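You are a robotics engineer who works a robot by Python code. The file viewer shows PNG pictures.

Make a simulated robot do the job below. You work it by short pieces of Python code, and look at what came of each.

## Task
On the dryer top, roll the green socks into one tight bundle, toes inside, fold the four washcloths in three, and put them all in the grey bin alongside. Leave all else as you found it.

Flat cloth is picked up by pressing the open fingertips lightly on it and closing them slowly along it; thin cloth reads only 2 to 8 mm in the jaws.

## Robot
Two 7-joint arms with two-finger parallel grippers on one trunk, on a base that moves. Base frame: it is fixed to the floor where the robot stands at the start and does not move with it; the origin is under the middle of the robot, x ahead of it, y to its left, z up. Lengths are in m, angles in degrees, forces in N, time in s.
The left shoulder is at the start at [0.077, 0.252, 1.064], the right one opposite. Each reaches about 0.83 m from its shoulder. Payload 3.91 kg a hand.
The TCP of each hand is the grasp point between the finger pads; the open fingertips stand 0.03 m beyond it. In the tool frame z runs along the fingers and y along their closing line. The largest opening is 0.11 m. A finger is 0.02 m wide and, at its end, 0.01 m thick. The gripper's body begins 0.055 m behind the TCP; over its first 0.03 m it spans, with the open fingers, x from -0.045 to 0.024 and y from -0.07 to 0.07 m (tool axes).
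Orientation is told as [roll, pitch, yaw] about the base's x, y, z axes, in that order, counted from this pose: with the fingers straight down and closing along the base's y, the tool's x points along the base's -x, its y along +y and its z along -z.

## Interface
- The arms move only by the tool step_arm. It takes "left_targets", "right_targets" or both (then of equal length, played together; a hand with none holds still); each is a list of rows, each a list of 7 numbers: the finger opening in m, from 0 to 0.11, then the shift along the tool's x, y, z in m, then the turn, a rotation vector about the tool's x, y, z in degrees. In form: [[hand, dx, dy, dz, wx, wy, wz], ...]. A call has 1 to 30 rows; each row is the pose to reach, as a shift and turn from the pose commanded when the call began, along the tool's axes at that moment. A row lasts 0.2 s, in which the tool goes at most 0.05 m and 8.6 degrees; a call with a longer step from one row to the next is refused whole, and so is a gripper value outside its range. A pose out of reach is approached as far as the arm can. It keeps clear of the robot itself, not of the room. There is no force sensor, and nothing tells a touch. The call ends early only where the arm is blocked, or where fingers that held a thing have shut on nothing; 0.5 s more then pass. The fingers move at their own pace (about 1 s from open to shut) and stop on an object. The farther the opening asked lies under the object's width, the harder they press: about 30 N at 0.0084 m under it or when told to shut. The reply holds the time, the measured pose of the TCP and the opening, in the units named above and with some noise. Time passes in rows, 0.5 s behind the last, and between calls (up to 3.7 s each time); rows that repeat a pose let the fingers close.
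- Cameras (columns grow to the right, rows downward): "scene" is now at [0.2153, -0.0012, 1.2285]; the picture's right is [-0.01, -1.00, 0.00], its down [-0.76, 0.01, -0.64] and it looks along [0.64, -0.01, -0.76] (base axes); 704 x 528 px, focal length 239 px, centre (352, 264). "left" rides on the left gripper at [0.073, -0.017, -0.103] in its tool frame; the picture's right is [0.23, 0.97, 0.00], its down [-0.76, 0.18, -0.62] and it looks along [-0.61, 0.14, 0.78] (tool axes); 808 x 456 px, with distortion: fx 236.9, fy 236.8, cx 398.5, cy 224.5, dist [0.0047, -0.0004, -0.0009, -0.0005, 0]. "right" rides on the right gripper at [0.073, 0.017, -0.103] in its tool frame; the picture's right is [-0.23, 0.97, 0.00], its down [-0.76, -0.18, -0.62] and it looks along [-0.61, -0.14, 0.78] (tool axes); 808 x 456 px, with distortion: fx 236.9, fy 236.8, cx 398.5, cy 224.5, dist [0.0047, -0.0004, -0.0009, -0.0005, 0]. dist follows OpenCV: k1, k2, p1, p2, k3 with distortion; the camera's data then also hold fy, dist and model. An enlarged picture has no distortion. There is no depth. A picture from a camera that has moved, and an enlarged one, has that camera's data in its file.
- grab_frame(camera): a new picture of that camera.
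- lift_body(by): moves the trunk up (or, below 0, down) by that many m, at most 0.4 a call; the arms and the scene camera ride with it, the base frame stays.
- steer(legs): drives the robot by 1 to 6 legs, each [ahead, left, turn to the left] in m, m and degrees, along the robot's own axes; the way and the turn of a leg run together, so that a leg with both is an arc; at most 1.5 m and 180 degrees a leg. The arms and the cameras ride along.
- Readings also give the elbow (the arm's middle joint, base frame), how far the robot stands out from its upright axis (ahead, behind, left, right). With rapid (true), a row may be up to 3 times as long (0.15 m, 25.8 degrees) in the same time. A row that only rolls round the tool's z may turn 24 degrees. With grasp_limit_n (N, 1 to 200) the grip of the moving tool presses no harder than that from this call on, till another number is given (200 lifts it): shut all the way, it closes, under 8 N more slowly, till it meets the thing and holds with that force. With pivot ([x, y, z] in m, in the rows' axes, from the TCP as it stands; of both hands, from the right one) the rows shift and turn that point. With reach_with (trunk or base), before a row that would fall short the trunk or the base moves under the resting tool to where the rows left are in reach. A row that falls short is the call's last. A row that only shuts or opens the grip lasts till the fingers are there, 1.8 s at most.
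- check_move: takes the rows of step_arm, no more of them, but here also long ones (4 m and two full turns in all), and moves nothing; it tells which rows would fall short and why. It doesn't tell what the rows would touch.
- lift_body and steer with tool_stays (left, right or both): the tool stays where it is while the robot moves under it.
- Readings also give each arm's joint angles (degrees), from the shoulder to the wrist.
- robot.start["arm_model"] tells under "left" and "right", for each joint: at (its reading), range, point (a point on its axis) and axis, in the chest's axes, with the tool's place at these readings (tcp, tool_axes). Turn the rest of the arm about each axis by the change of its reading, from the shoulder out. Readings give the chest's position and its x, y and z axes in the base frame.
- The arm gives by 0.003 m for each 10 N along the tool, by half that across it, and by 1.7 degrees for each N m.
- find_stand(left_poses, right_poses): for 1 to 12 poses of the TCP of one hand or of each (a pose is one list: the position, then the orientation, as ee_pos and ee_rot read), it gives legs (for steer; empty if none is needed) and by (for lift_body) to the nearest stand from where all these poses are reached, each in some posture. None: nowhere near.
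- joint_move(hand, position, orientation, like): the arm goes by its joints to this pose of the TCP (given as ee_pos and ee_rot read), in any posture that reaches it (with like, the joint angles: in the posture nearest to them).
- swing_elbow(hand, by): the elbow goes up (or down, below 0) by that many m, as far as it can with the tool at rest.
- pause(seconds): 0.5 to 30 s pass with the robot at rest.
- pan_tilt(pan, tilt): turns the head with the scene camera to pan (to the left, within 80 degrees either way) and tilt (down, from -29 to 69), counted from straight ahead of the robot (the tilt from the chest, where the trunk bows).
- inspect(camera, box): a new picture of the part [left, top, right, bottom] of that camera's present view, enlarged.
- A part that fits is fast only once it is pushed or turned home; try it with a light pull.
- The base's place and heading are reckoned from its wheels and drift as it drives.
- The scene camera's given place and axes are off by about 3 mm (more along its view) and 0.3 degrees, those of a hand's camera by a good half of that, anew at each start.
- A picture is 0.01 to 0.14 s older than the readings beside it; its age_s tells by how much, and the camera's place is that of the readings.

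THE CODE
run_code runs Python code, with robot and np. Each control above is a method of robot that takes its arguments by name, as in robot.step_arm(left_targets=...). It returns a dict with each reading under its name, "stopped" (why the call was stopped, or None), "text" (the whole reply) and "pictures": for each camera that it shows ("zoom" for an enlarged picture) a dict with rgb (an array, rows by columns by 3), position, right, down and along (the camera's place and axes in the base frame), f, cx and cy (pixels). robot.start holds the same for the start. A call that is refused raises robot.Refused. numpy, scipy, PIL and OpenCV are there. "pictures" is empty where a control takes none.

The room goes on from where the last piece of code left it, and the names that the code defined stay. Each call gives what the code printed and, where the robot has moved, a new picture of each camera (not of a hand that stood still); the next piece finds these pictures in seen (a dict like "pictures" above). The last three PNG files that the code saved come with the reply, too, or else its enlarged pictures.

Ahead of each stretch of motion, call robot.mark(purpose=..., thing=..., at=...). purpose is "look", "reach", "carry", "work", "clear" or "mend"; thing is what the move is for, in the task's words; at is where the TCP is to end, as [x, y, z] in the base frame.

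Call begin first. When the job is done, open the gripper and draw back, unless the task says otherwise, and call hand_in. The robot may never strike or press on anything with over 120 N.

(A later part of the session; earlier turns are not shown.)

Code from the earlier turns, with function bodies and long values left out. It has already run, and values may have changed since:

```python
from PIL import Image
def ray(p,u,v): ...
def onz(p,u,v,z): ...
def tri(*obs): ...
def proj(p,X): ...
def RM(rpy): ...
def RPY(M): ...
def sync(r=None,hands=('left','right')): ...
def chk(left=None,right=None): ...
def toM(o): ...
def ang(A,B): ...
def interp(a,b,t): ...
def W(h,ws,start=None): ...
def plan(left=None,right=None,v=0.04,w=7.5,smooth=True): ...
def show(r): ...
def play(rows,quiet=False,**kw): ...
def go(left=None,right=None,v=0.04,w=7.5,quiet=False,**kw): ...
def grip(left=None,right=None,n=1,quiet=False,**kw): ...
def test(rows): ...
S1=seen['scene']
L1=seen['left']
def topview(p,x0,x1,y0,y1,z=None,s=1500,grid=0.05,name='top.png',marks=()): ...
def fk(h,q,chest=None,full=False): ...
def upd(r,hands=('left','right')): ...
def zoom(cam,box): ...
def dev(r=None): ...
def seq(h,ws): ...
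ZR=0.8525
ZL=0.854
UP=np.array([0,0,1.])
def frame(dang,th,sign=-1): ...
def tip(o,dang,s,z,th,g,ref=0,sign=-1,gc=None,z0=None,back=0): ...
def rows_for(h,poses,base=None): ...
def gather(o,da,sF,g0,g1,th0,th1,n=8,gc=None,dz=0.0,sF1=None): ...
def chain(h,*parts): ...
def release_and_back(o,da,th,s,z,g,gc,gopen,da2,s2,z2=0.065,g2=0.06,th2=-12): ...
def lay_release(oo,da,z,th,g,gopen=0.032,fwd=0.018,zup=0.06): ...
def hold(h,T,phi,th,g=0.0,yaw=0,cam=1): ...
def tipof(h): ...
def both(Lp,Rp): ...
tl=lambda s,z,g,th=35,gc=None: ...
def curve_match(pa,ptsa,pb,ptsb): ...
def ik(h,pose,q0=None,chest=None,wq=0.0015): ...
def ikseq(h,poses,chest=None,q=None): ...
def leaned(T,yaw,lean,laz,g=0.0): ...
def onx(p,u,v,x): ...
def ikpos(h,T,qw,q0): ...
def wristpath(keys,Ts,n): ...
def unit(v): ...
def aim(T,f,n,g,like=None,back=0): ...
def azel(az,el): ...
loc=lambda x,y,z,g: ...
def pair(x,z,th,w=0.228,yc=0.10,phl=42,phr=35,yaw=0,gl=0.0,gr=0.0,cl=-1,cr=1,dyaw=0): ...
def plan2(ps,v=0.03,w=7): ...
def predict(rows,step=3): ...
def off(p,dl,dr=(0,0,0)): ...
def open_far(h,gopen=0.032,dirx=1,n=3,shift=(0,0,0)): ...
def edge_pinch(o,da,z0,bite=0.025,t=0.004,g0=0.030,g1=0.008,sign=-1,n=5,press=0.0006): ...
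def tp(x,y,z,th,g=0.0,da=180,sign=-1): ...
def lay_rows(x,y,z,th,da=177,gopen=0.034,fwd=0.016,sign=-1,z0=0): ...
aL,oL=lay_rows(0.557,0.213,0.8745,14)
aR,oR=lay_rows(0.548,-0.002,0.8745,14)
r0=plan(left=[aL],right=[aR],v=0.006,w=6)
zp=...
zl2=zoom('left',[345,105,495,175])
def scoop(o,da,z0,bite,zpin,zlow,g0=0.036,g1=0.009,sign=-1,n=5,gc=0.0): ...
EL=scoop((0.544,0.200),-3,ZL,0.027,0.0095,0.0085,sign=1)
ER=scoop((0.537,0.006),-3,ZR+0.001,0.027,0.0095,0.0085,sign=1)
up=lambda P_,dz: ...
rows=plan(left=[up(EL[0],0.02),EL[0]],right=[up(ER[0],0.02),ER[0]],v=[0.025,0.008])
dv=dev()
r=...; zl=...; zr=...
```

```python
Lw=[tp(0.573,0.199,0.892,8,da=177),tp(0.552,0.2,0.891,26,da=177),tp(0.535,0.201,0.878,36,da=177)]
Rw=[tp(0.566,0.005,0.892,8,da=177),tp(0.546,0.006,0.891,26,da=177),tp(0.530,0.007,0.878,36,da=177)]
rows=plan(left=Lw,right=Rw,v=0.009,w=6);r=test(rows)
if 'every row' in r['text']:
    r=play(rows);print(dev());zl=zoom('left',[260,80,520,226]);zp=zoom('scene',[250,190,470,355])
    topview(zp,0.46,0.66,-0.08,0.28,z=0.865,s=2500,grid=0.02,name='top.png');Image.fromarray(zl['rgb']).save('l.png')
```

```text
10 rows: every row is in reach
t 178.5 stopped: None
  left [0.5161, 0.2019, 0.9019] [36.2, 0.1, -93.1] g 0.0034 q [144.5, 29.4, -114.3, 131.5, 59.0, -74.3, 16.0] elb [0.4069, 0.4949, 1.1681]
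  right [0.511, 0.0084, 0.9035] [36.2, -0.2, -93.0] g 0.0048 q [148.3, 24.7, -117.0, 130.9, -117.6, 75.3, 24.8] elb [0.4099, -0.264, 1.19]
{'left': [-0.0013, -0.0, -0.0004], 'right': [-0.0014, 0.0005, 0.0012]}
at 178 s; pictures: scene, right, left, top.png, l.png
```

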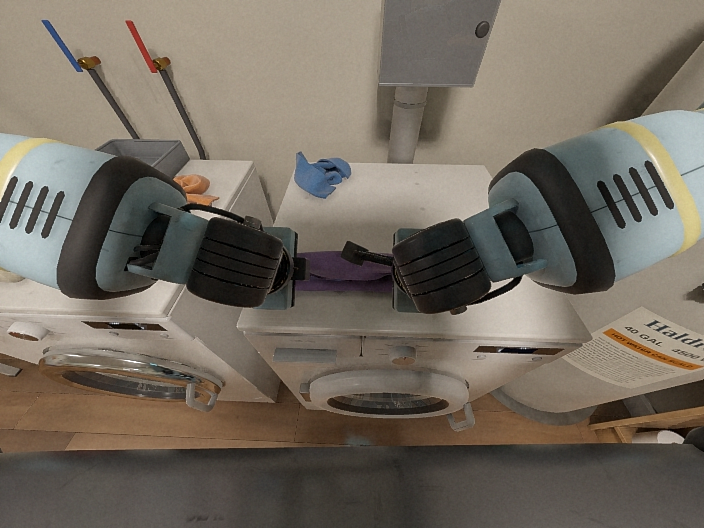

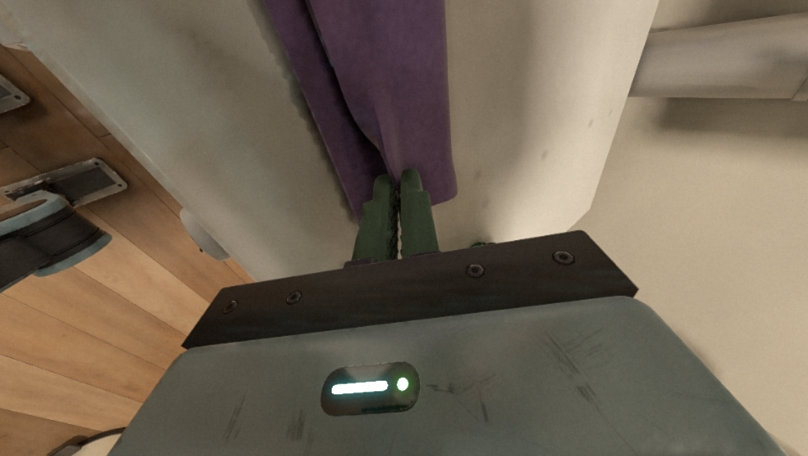

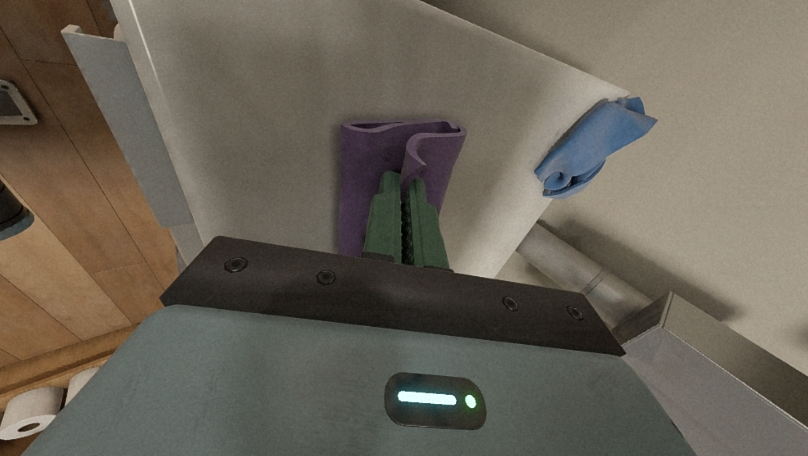

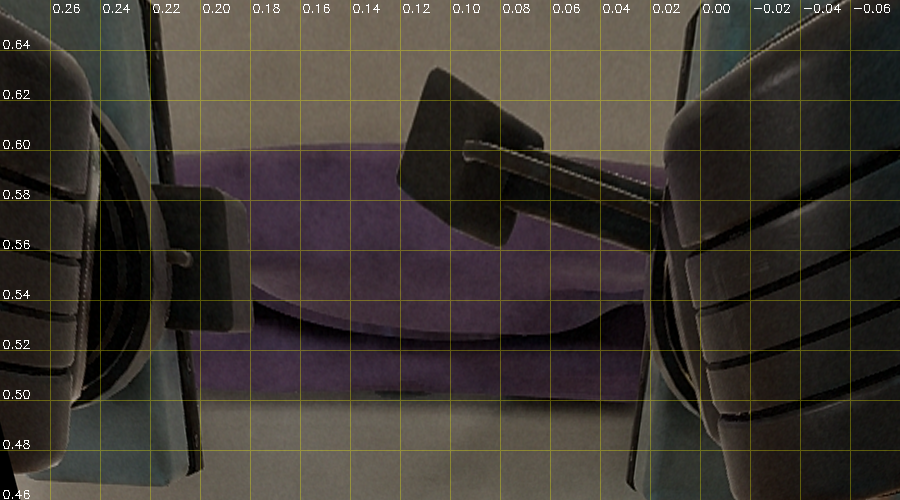

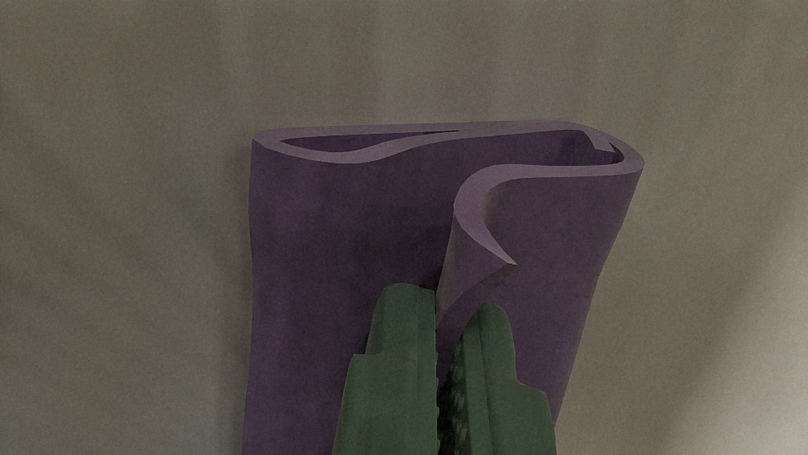

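```python
def sweep_rows(x,y,zf,dy=0.0,th=4,da=177,gopen=0.04,dist=0.034,sign=-1,z1=None):
    # the rear (far) finger's inner tip edge follows the cloth top at zf
    t=lambda s,yy,z,g,gc=None,th=th: tip((x,yy),da,s,z,th,g,-1,sign=sign,z0=0,gc=gc)
    a=t(0,y,zf+0.004,0.003,0,12)
    z1=zf if z1 is None else z1
    rows=[t(0,y,zf+0.004,0.014),t(-0.003,y+dy*0.4,zf+0.003,0.028,th=0),t(-0.004,y+dy,zf+0.002,gopen,th=-4)]
    rows+=[t(s,y+dy,zf+(z1-zf)*s/dist,gopen,th=-4) for s in np.linspace(0.004,dist,5)]
    rows+=[t(dist+0.003,y+dy,zf+0.02,gopen,th=0),t(dist,y+dy,zf+0.05,gopen,th=0)]
    return a,rows
aL,oL=sweep_rows(0.535,0.201,0.869,dy=0.016,dist=0.026);aR,oR=sweep_rows(0.530,0.007,0.8685,dy=-0.01,dist=0.026)
r0=plan(left=[aL],right=[aR],v=0.006,w=6)
rows={'left':r0['left']+oL,'right':r0['right']+oR};r=test(rows)
if 'every row' in r['text']:
    r=play(rows);zl=zoom('left',[330,40,630,210]);zr=zoom('right',[300,20,630,206]);zp=zoom('scene',[250,190,470,355])
```

```text
14 rows: every row is in reach
t 181.8 stopped: None
  left [0.4885, 0.2192, 0.95] [0.1, 0.1, -93.2] g 0.0398 q [147.2, 32.5, -105.4, 114.3, 108.6, -80.5, -15.9] elb [0.393, 0.51, 1.182]
  right [0.4831, -0.0005, 0.9497] [0.1, 0.0, -92.9] g 0.04 q [148.8, 30.4, -106.9, 114.6, -70.2, 78.4, -8.2] elb [0.396, -0.2922, 1.1911]
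at 182 s; pictures: scene, right, left, 316_zoom.png, 317_zoom.png, 318_zoom.png
```

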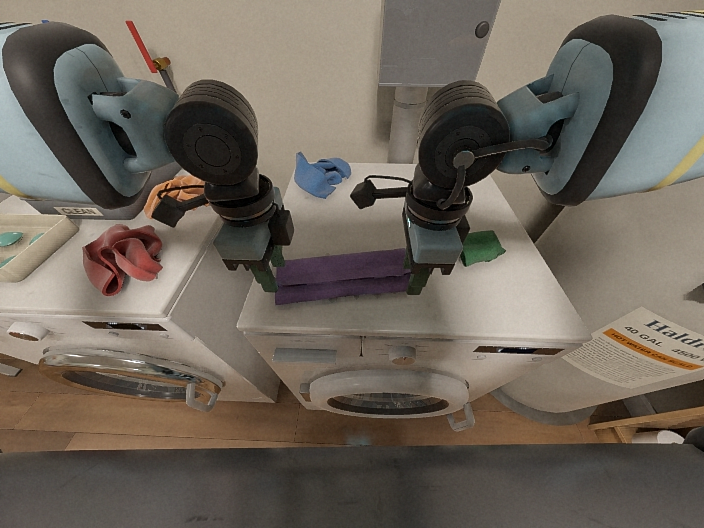

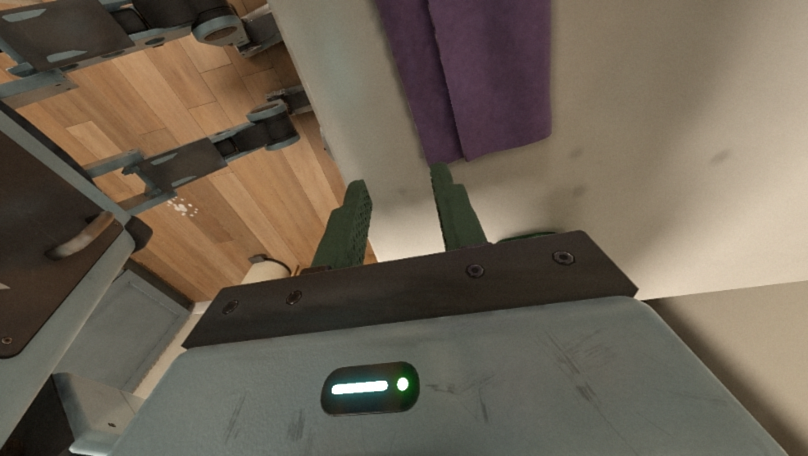

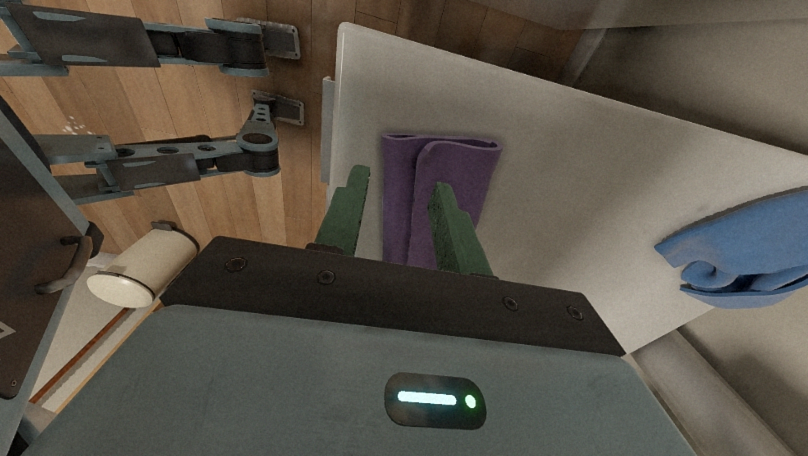

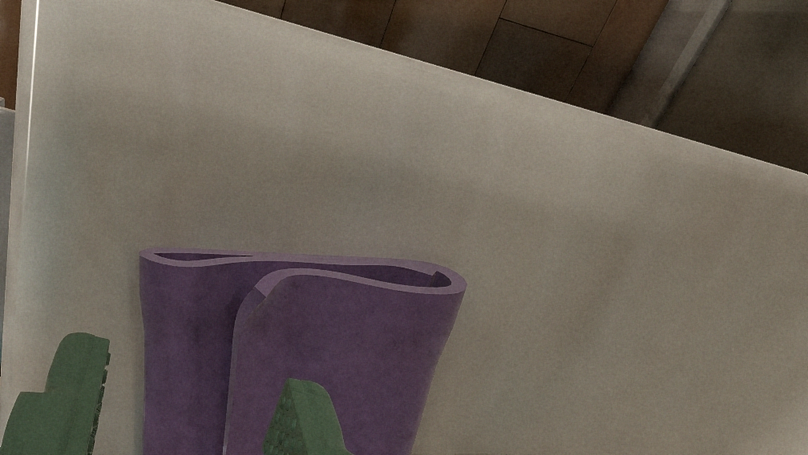

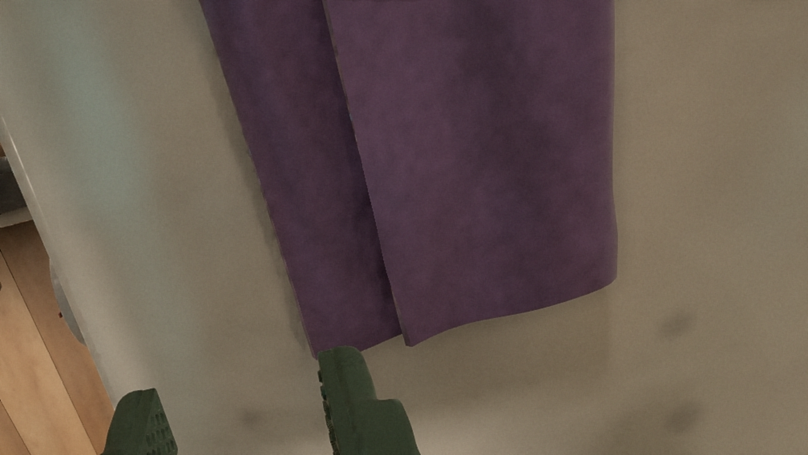

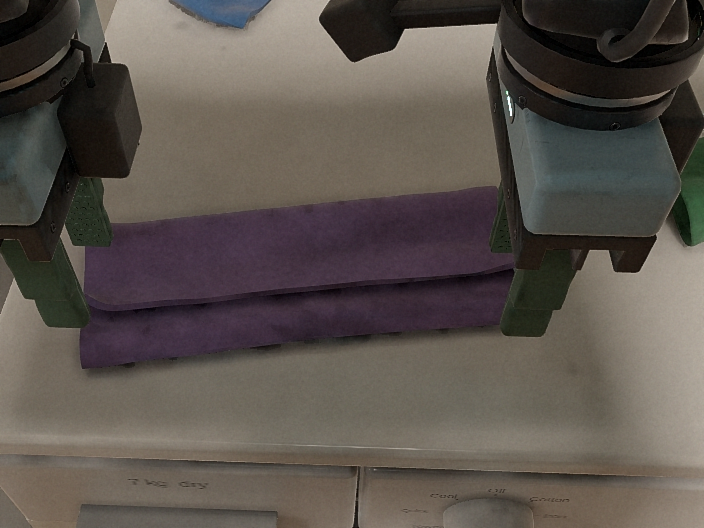

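```python
print('L',[onz(zl,u_,v_,z_).round(4).tolist() for u_,v_,z_ in((140,252,0.862),(466,285,0.864),(437,275,0.864),(255,290,0.876),(232,360,0.872),(224,450,0.872))])
print('R',[onz(zr,u_,v_,z_).round(4).tolist() for u_,v_,z_ in((312,352,0.861),(616,278,0.862),(407,345,0.869),(325,0,0.869),(614,0,0.863),(201,0,0.861))])
topview(zp,0.44,0.64,-0.08,0.28,z=0.865,s=2500,grid=0.02,name='top.png');
```

```text
L [[0.4734, 0.2303, 0.862], [0.571, 0.2381, 0.864], [0.5612, 0.2394, 0.864], [0.5069, 0.23, 0.876], [0.5059, 0.2059, 0.872], [0.5105, 0.1724, 0.872]]
R [[0.5035, -0.0185, 0.861], [0.6025, -0.0202, 0.862], [0.5344, -0.021, 0.869], [0.5248, 0.0723, 0.869], [0.5941, 0.0526, 0.863], [0.496, 0.0809, 0.861]]
at 182 s; pictures: top.png
```

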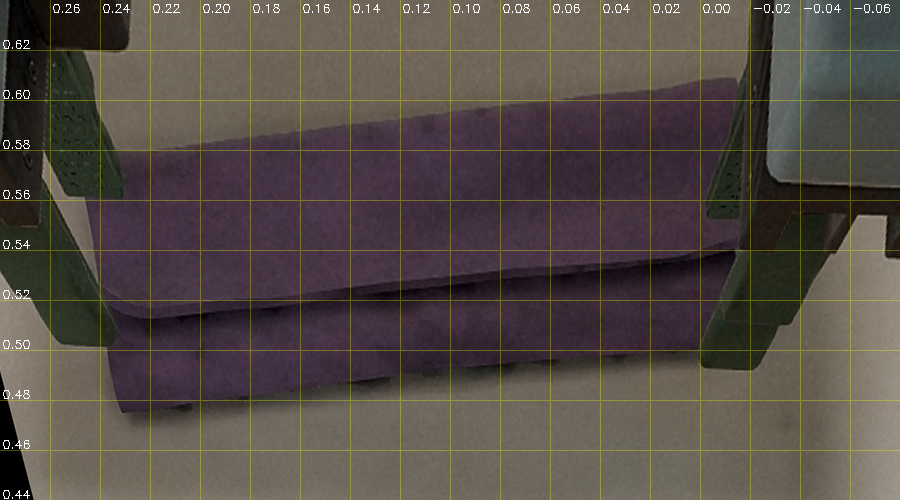

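```python
def fs(left=None,right=None):
    kw={}
    for h,x in(('left',left),('right',right)):
        if x: kw[h+'_poses']=[[float(a) for a in np.concatenate([p[0],RPY(p[1])])] for p in x]
    r=robot.find_stand(**kw);print(r['legs'],r['by']);return r
for x,lean in((0.78,0),(0.87,0),(0.87,25),(0.95,25),(0.99,30)):
    print(x,lean,end=' ');fs(left=[leaned((x,0.76,0.865),0,lean,180)])
for lean in(15,30):
    print('two',lean,end=' ');fs(left=[leaned((0.97,0.76,0.865),-90,lean,170)],right=[leaned((0.76,0.76,0.865),-90,lean,220)])
    print('two b',lean,end=' ');fs(right=[leaned((0.97,0.76,0.865),-90,lean,190)],left=[leaned((0.76,0.76,0.865),-90,lean,140)])
```

```text
0.78 0 [[0.075, 0.3, 0.0], [0.0, 0.0, -30.0]] 0.0
0.87 0 [[0.075, 0.45, 0.0], [0.0, 0.0, -60.0]] 0.0
0.87 25 [[0.075, 0.3, 0.0], [0.0, 0.0, -30.0]] 0.0
0.95 25 [[0.075, 0.45, 0.0], [0.0, 0.0, -60.0]] 0.0
0.99 30 [[0.075, 0.525, 0.0], [0.0, 0.0, -60.0]] 0.0
two 15 None None
two b 15 None None
two 30 None None
two b 30 None None
at 182 s; pictures: scene
```

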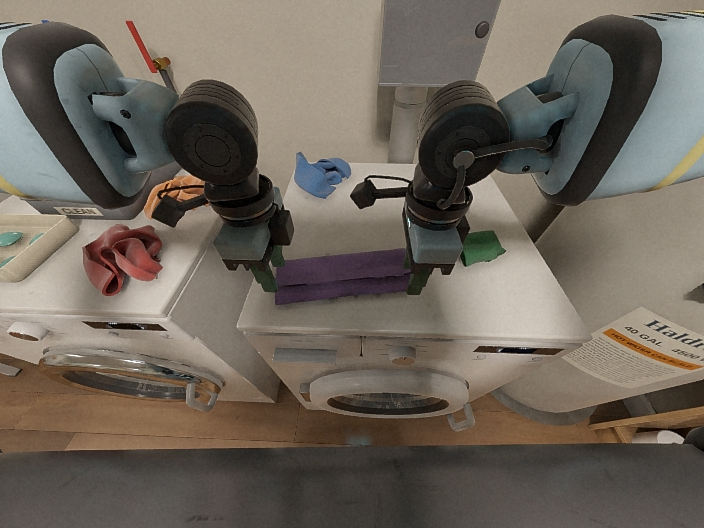

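```python
Lh,Rh=seen['left'],seen['right']
print('right leg joint',tri((Lh,262,152),(Rh,275,125)),'left leg joint',tri((Lh,245,50),(Rh,222,22)))
print('plate',tri((Lh,303,110),(Rh,312,95)))
print('washer handle',tri((S1,163,392),(L1,452,137)),tri((S1,163,368),(L1,461,170)),'door',tri((S1,90,382),(L1,520,152)))
print('washer corner',onz(S1,128,296,0.852),onz(S1,0,286,0.852))
a=zoom('left',[60,0,360,220]);b=zoom('right',[40,0,340,220])
```

```text
right leg joint (array([ 0.1564, -0.0131,  0.4274]), [0.0001287962825786509, 0.00012879628257869496]) left leg joint (array([0.1232, 0.2021, 0.344 ]), [0.003317675943931277, 0.0033176759439312747])
plate (array([ 0.1269, -0.0124, -0.0094]), [0.004056678792268308, 0.004056678792268288])
washer handle (array([0.3623, 0.4827, 0.544 ]), [0.00483586547119821, 0.004835865471198386]) (array([0.4458, 0.5513, 0.4968]), [0.0043233433108702925, 0.004323343310870462]) door (array([0.3598, 0.6287, 0.5989]), [0.01931654896186619, 0.019316548961866083])
washer corner [0.4612 0.4094 0.852 ] [0.4876 0.6674 0.852 ]
at 182 s; pictures: 330_zoom.png, 331_zoom.png
```

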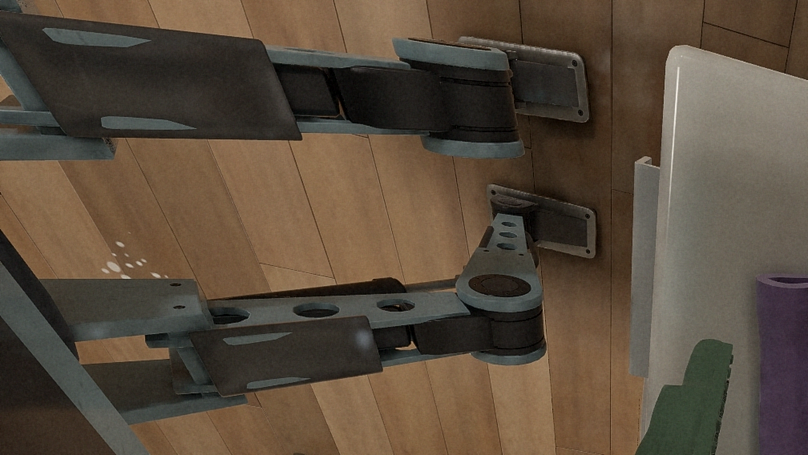

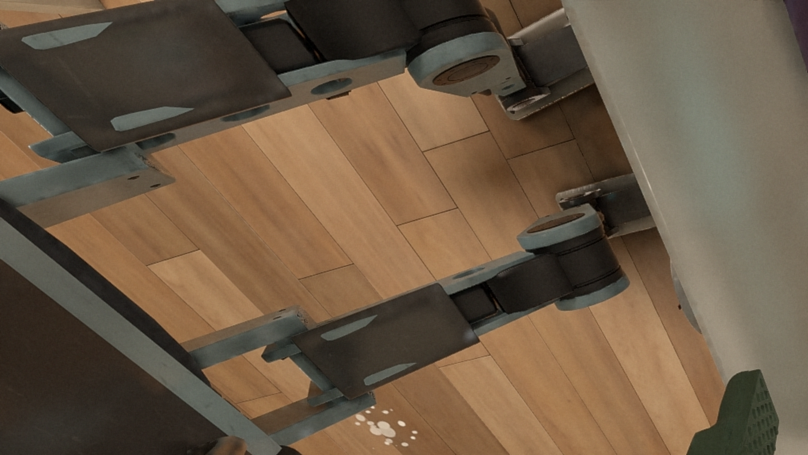

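```python
def press(x,y,z,yaw,lean,g):
    # fingers spread along the strip, body leaning to the robot; z = height of the lowest fingertip edge
    return leaned((x,y,z+0.01*np.sin(np.radians(lean))),yaw,lean,180+yaw,g)
a=press(0.554,0.075,0.8638,7,8,0.08)
rows=plan(right=[up(a,0.03),a],left=[leaned((0.52,0.27,0.96),-93,0,180,0.04)]*2,v=[0.03,0.009],w=8.3)
predict(rows,5);r=test(rows)
if 'every row' in r['text']:
    robot.mark(purpose='reach',thing='folded purple washcloth',at=[float(x) for x in a[0]])
    r=play(rows);print(dev())
```

```text
left (q4,q5,q6,q7,elbow z) [(112, 110, -83, -20, np.float64(1.18)), (110, 111, -85, -24, np.float64(1.19)), (108, 111, -87, -27, np.float64(1.19)), (108, 111, -87, -27, np.float64(1.19))]
right (q4,q5,q6,q7,elbow z) [(108, -75, 80, -47, np.float64(1.18)), (103, -80, 79, -86, np.float64(1.16)), (100, -84, 76, -106, np.float64(1.15)), (100, -85, 75, -106, np.float64(1.14))]
16 rows: every row is in reach
t 185.6 stopped: None
  left [0.5189, 0.27, 0.9908] [0.1, 0.1, -93.3] g 0.0398 q [150.3, 38.6, -104.8, 108.7, 111.5, -86.5, -26.8] elb [0.37, 0.54, 1.189]
  right [0.5491, 0.0746, 0.8961] [0.0, -8.0, 7.0] g 0.078 q [136.3, 17.5, -103.6, 100.1, -85.9, 76.5, -105.4] elb [0.4401, -0.2212, 1.138]
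{'left': [-0.0011, 0.0, 0.0008], 'right': [-0.0008, 0.0001, 0.0012]}
at 186 s; pictures: scene, right, left
```

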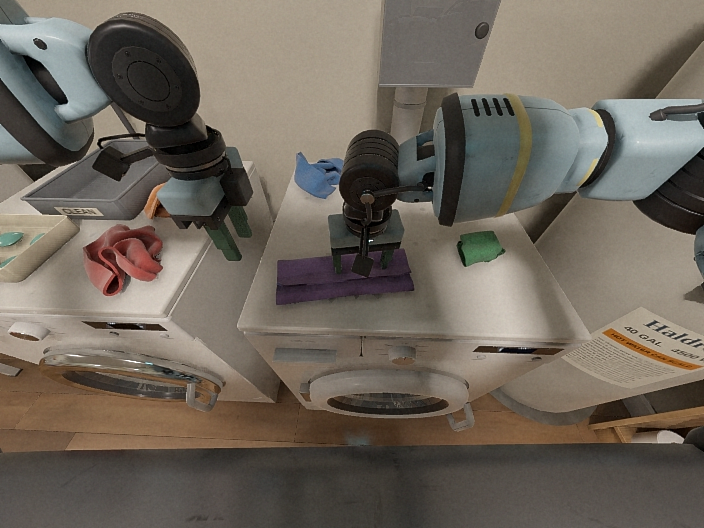

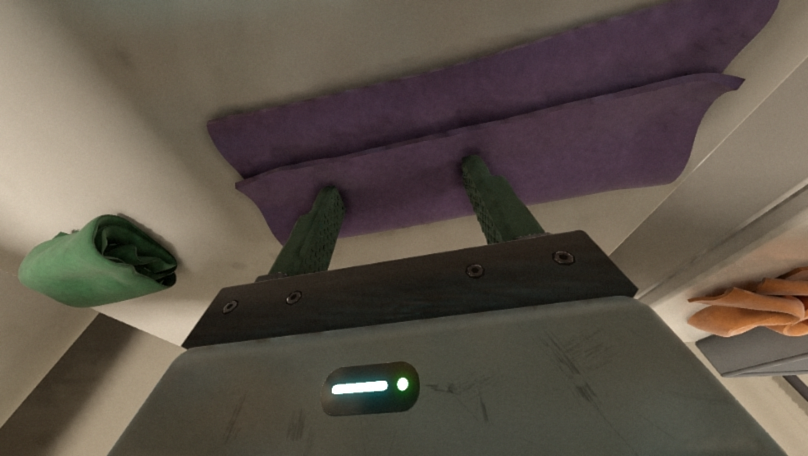

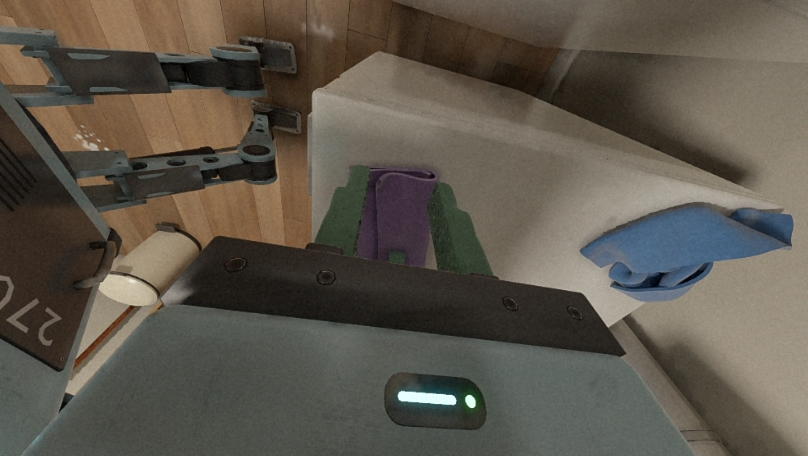

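```python
r=robot.grab_frame(camera='scene')
print(r['text'][:1500])
```

```text
taken
at 186 s; pictures: none, as the robot has not moved
```

```python
p=r['pictures']['scene']
Image.fromarray(p['rgb']).resize((1408,1056),Image.BICUBIC).save('s.png')
topview(p,0.38,1.08,-0.35,0.9,z=0.857,s=1000)
```

```text
at 186 s; pictures: s.png, top.png
```

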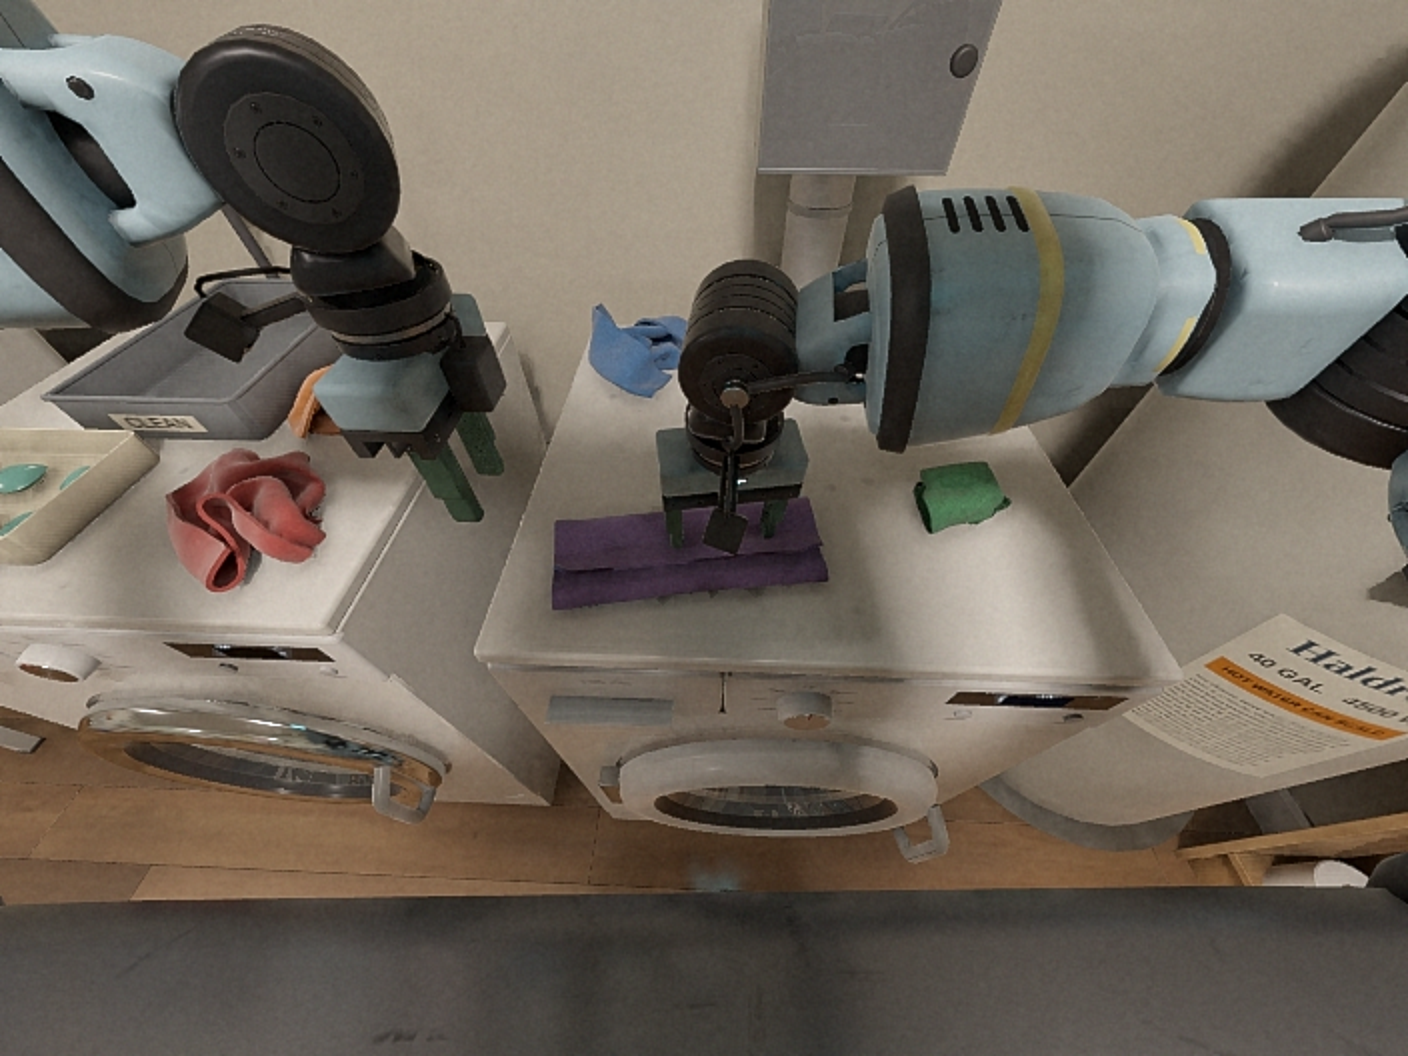

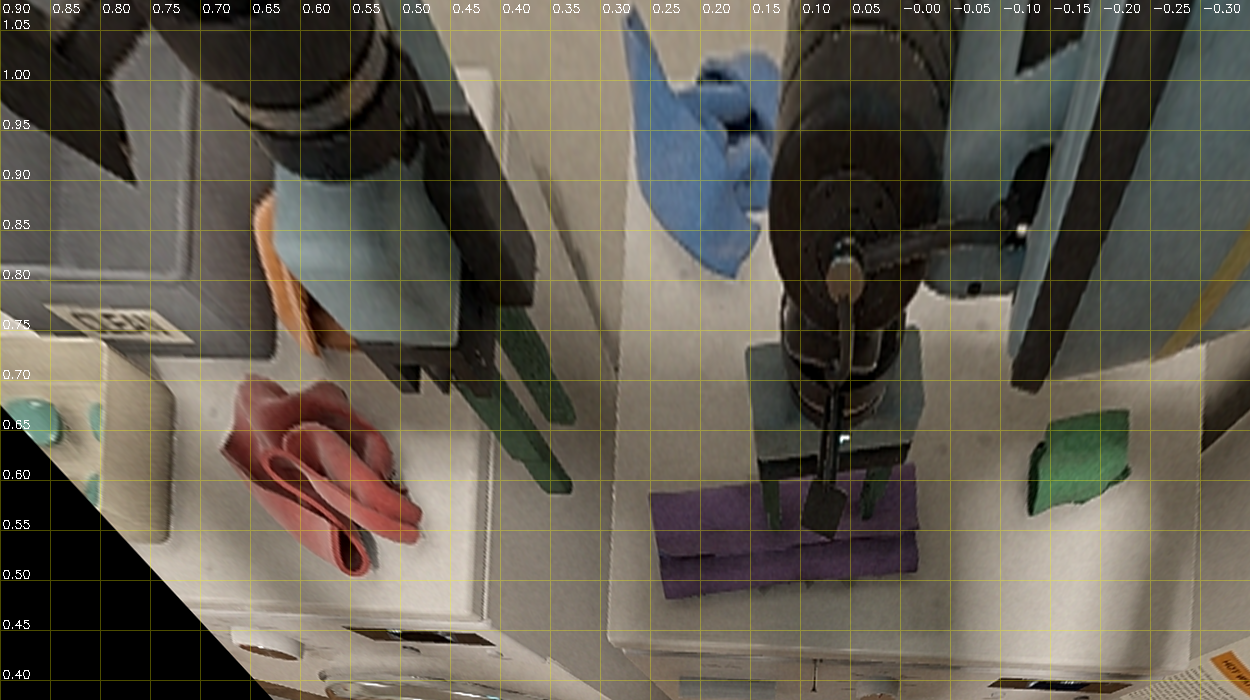

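```python
print(dev())
w1=press(0.722,0.028,0.8630,0,13,0.08)
w2=press(0.755,-0.195,0.8625,-3,15,0.08)
rows=chain('right',([w1],0.02,5))
rows2=plan(right=[w1,w2],v=0.02)
test(rows2);predict(rows2)
robot.mark(purpose='carry',thing='purple washcloth',at=[float(x) for x in w2[0]])
r=play(rows);print(dev())
```

```text
{'left': [-0.0011, 0.0, 0.0008], 'right': [-0.0008, 0.0001, 0.0012]}
20 rows: every row is in reach
right (q4,q5,q6,q7,elbow z) [(89, -87, 76, -113, np.float64(1.13)), (77, -87, 75, -121, np.float64(1.12)), (63, -87, 75, -129, np.float64(1.11)), (66, -87, 74, -132, np.float64(1.11)), (67, -87, 73, -137, np.float64(1.11)), (65, -87, 72, -143, np.float64(1.1)), (63, -87, 72, -148, np.float64(1.1))]
t 188.0 stopped: None
  left [0.5188, 0.27, 0.9908] [0.1, 0.1, -93.3] g 0.0398 q [150.3, 38.6, -104.8, 108.7, 111.5, -86.5, -26.8] elb [0.37, 0.54, 1.189]
  right [0.7141, 0.0282, 0.8965] [-0.2, -13.0, 0.1] g 0.078 q [130.6, 11.5, -102.9, 63.0, -87.7, 75.9, -128.4] elb [0.4519, -0.1869, 1.107]
{'left': [-0.0012, 0.0, 0.0008], 'right': [-0.0012, 0.0002, 0.002]}
at 188 s; pictures: scene, right
```

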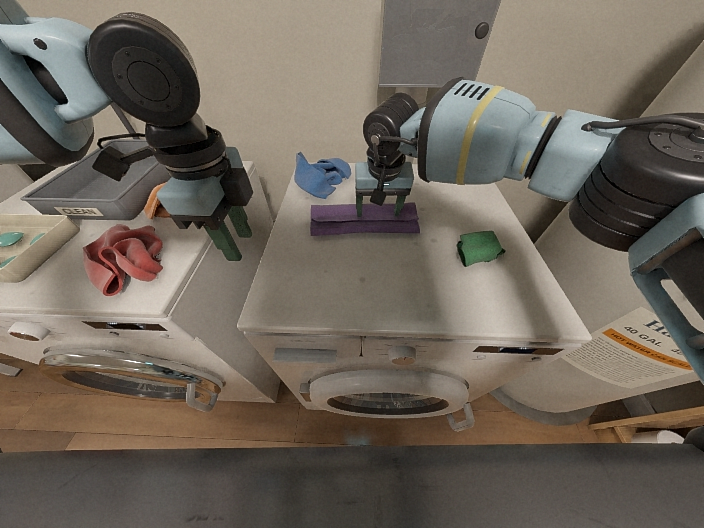

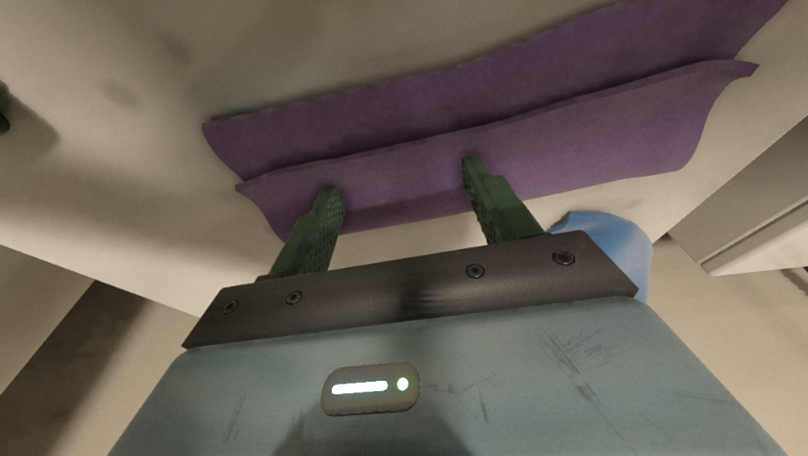

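```python
w2=press(0.757,-0.195,0.8630,-3,15,0.08)
wm=press(0.745,-0.06,0.8630,-2,14,0.08)
rows=chain('right',([wm,w2],0.025,5))
r=play(rows,quiet=True);print(dev())
w3=up(w2,0.05)
robot.mark(purpose='clear',thing='purple washcloth',at=[float(x) for x in w3[0]])
r=play(chain('right',([w3],0.03,5)))
```

```text
{'left': [-0.0012, 0.0, 0.0005], 'right': [-0.0009, 0.0003, 0.0009]}
t 192.6 stopped: None
  left [0.5191, 0.2699, 0.9904] [0.1, 0.1, -93.3] g 0.0398 q [150.0, 38.6, -105.0, 108.8, 111.3, -86.3, -26.8] elb [0.37, 0.5401, 1.19]
  right [0.7488, -0.1949, 0.9452] [0.1, -14.9, -3.0] g 0.081 q [133.9, 33.0, -101.6, 60.7, -86.3, 77.5, -149.4] elb [0.4131, -0.305, 1.1211]
at 193 s; pictures: scene, right
```

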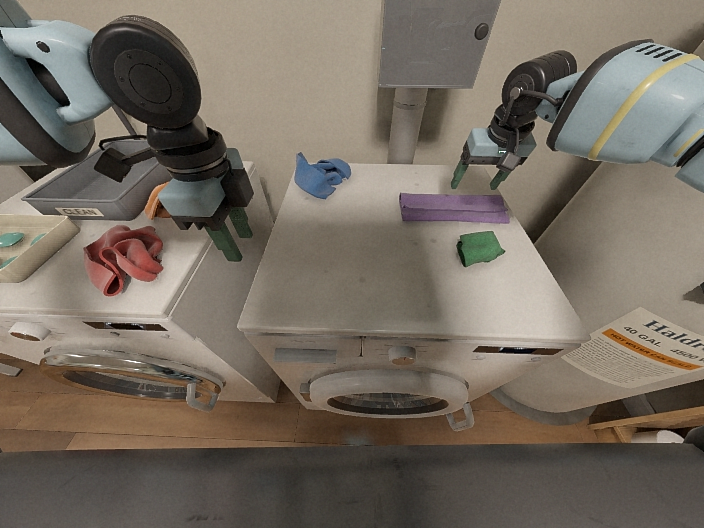

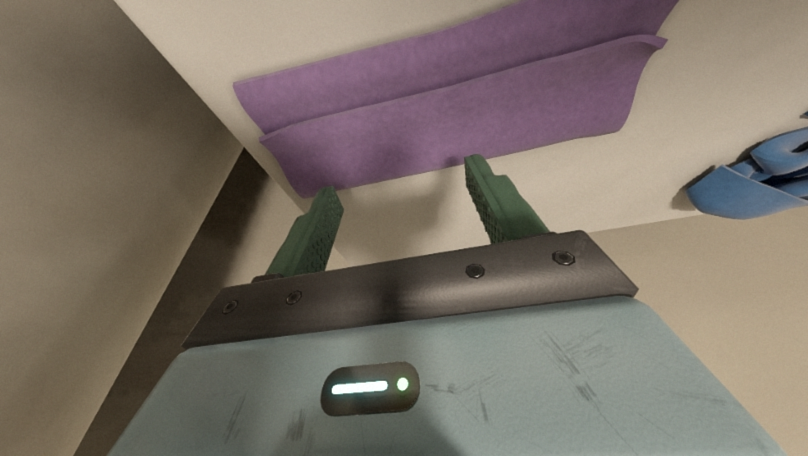

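```python
p=robot.grab_frame(camera='scene')['pictures']['scene']
zb=zoom('scene',[275,135,375,210])
Image.fromarray(zb['rgb']).save('zb.png')
topview(p,0.38,1.08,-0.35,0.9,z=0.857,s=1000)
pl=robot.grab_frame(camera='left')['pictures']['left']
pr=robot.grab_frame(camera='right')['pictures']['right']
Image.fromarray(np.vstack([pl['rgb'],pr['rgb']])).save('h.png')
```

```text
at 193 s; pictures: zb.png, top.png, h.png
```

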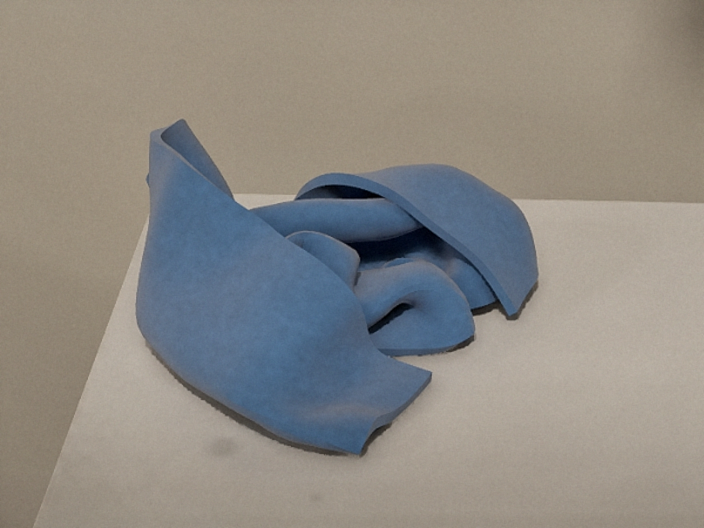

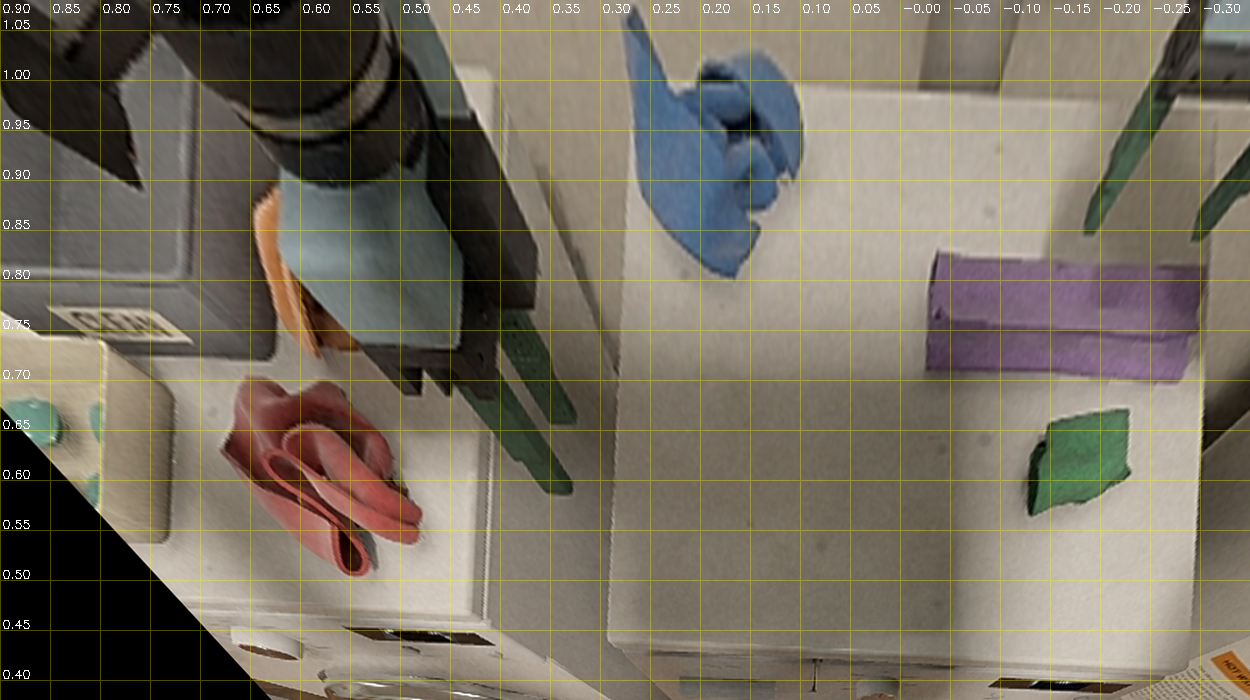

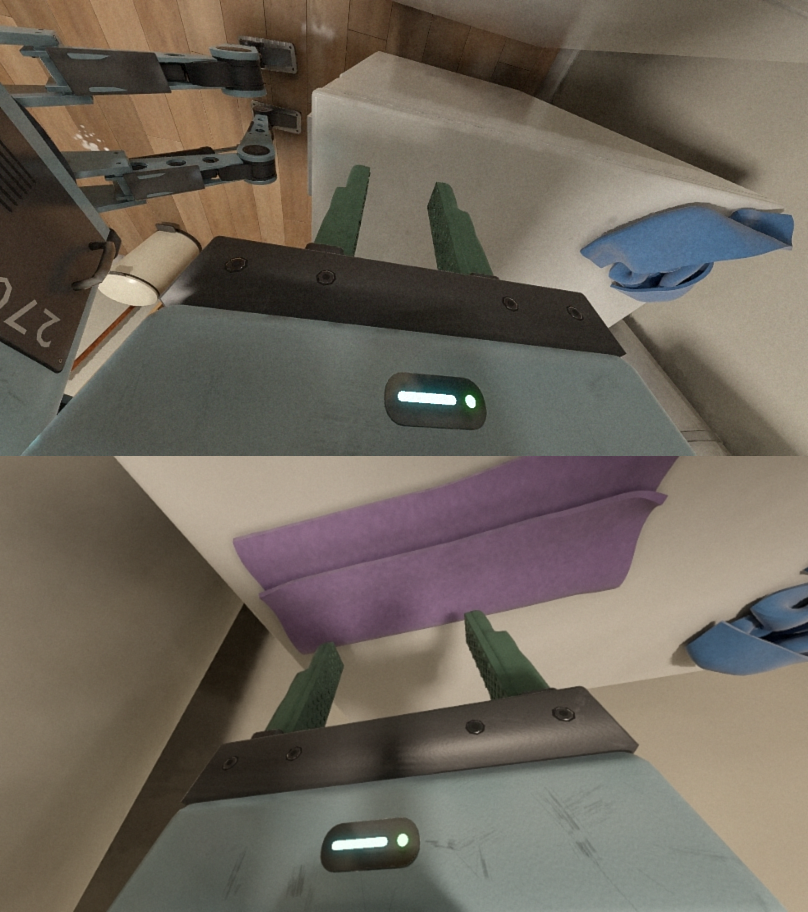

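```python
zl=zoom('left',[565,175,808,312])
zr=zoom('right',[668,110,808,235])
zb=zoom('scene',[285,142,365,202])
Image.fromarray(zl['rgb']).resize((zl['rgb'].shape[1]*3//2,zl['rgb'].shape[0]*3//2),Image.BICUBIC).save('zl.png')
Image.fromarray(zr['rgb']).save('zr.png')
Image.fromarray(zb['rgb']).resize((1408,1056),Image.BICUBIC).save('zb.png')
print(zl['rgb'].shape,zr['rgb'].shape,zb['rgb'].shape)
```

```text
(455, 808, 3) (455, 808, 3) (528, 704, 3)
at 193 s; pictures: zl.png, zr.png, zb.png
```

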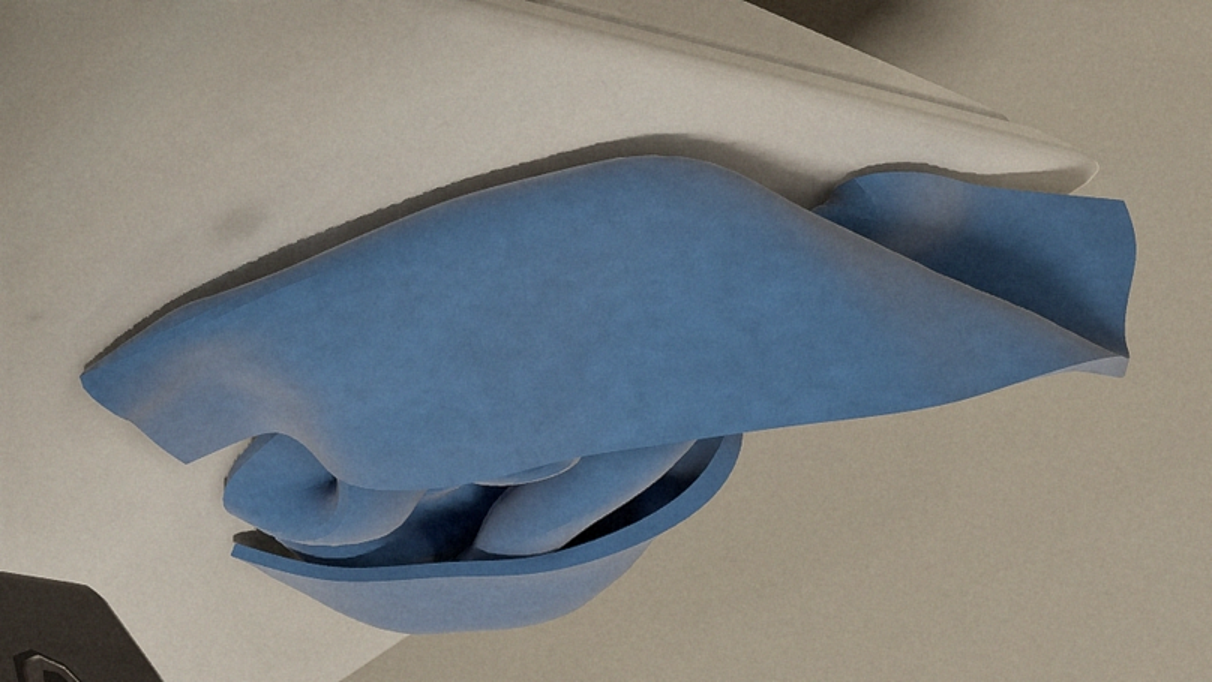

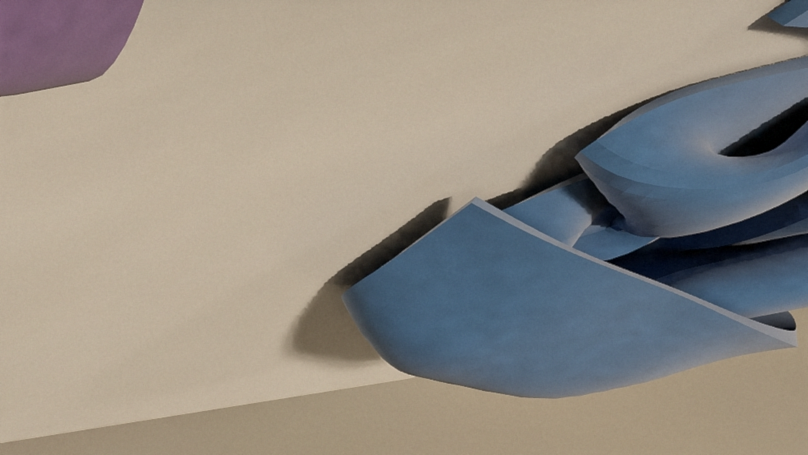

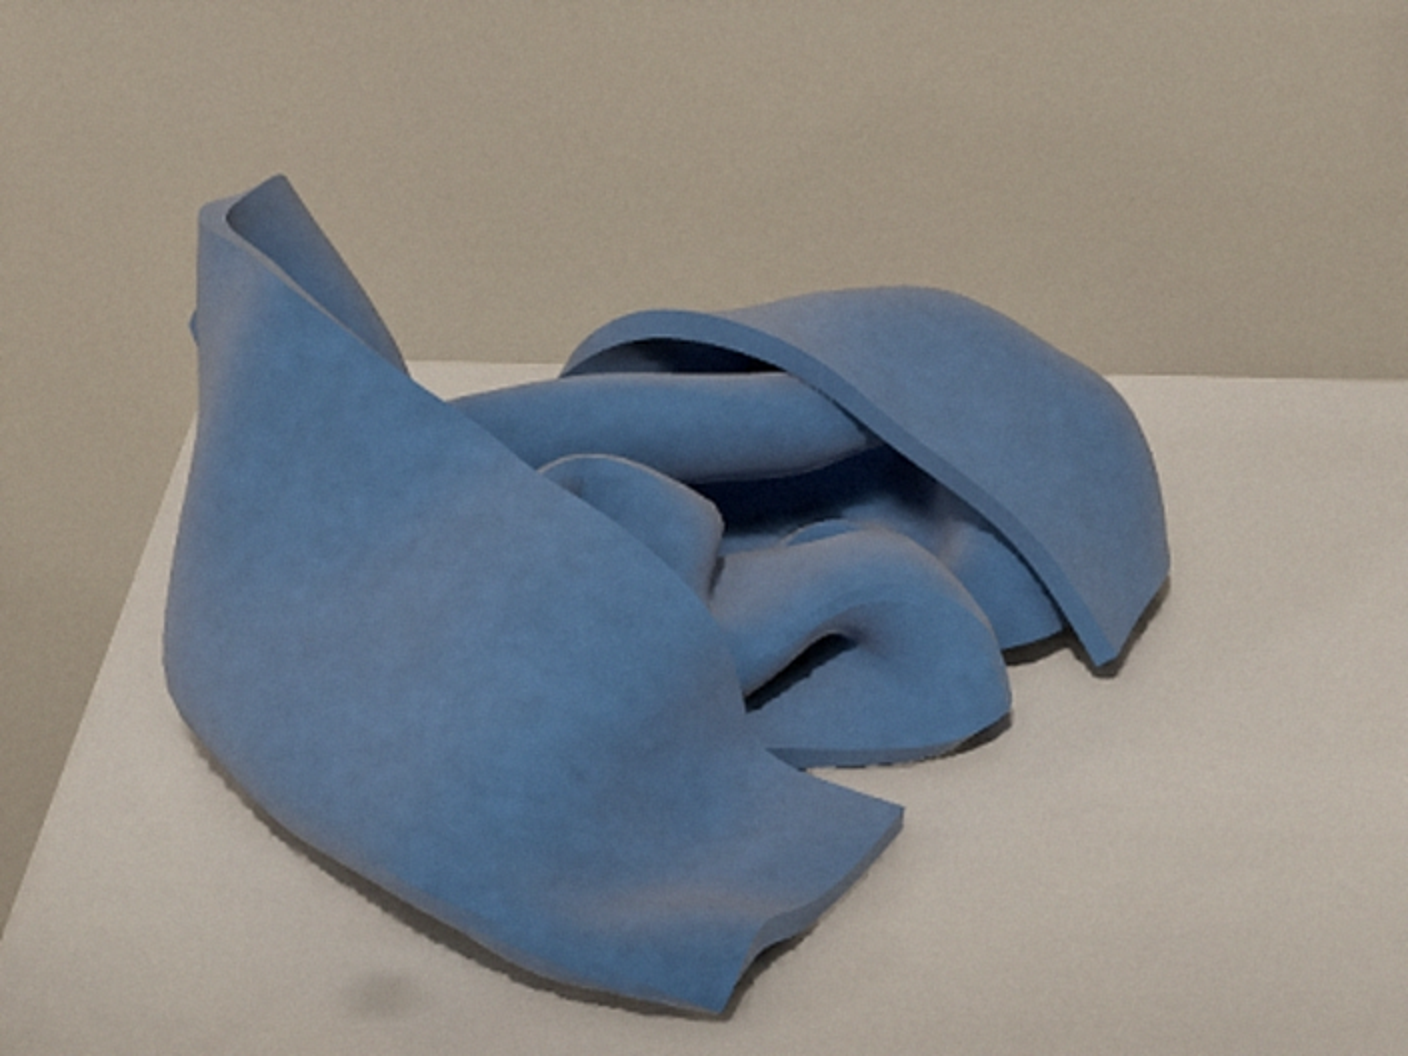

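```python
np.set_printoptions(precision=4,suppress=True)
S=lambda u,v:(zb,u/2,v/2);Lc=lambda u,v:(zl,u/1.5,v/1.5);Rc=lambda u,v:(zr,u,v)
print('A',tri(S(905,808),Lc(188,463)))
print('A fold',tri(S(725,1012),Lc(80,377)))
print('A mid',tri(S(768,925),Lc(130,420)))
print('B',tri(S(1105,662),Lc(232,556),Rc(475,198)),tri(S(1105,662),Rc(475,198)))
print('B2',tri(S(1168,575),Rc(343,295)))
print('C',tri(S(190,320),Lc(1125,200)))
print('peak',tri(S(283,177),Lc(1126,374)),tri(S(205,210),Lc(1126,374)),tri(S(283,177),Lc(1128,357)))
print('loop',tri(S(1010,712),Lc(225,485),Rc(577,157)))
```

```text
A (array([0.8378, 0.1365, 0.866 ]), [0.000233903975152967, 0.00023390397515284724])
A fold (array([0.7865, 0.1615, 0.8648]), [0.0002283377857662381, 0.0002283377857661685])
A mid (array([0.8003, 0.1553, 0.8716]), [0.0008203263266612997, 0.0008203263266613499])
B (array([0.8847, 0.101 , 0.8622]), [0.004550680211086428, 0.003347484146352096, 0.003246222202047575]) (array([0.8908, 0.1054, 0.8575]), [0.001885258412574868, 0.001885258412574571])
B2 (array([0.9254, 0.0948, 0.8557]), [0.000230061056929327, 0.0002300610569291572])
C (array([0.969 , 0.2626, 0.8782]), [0.001007327737638514, 0.0010073277376386526])
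peak (array([0.948 , 0.2384, 0.9129]), [0.00046117719757704604, 0.00046117719757699486]) (array([0.9172, 0.2453, 0.9237]), [0.001135278853770952, 0.0011352788537707986]) (array([0.955 , 0.2398, 0.9086]), [0.0013584306737019888, 0.0013584306737021237])
loop (array([0.8771, 0.1192, 0.8564]), [0.002824793492869817, 0.004341203105721628, 0.0021883675176527784])
at 193 s; pictures: none, as the robot has not moved
```

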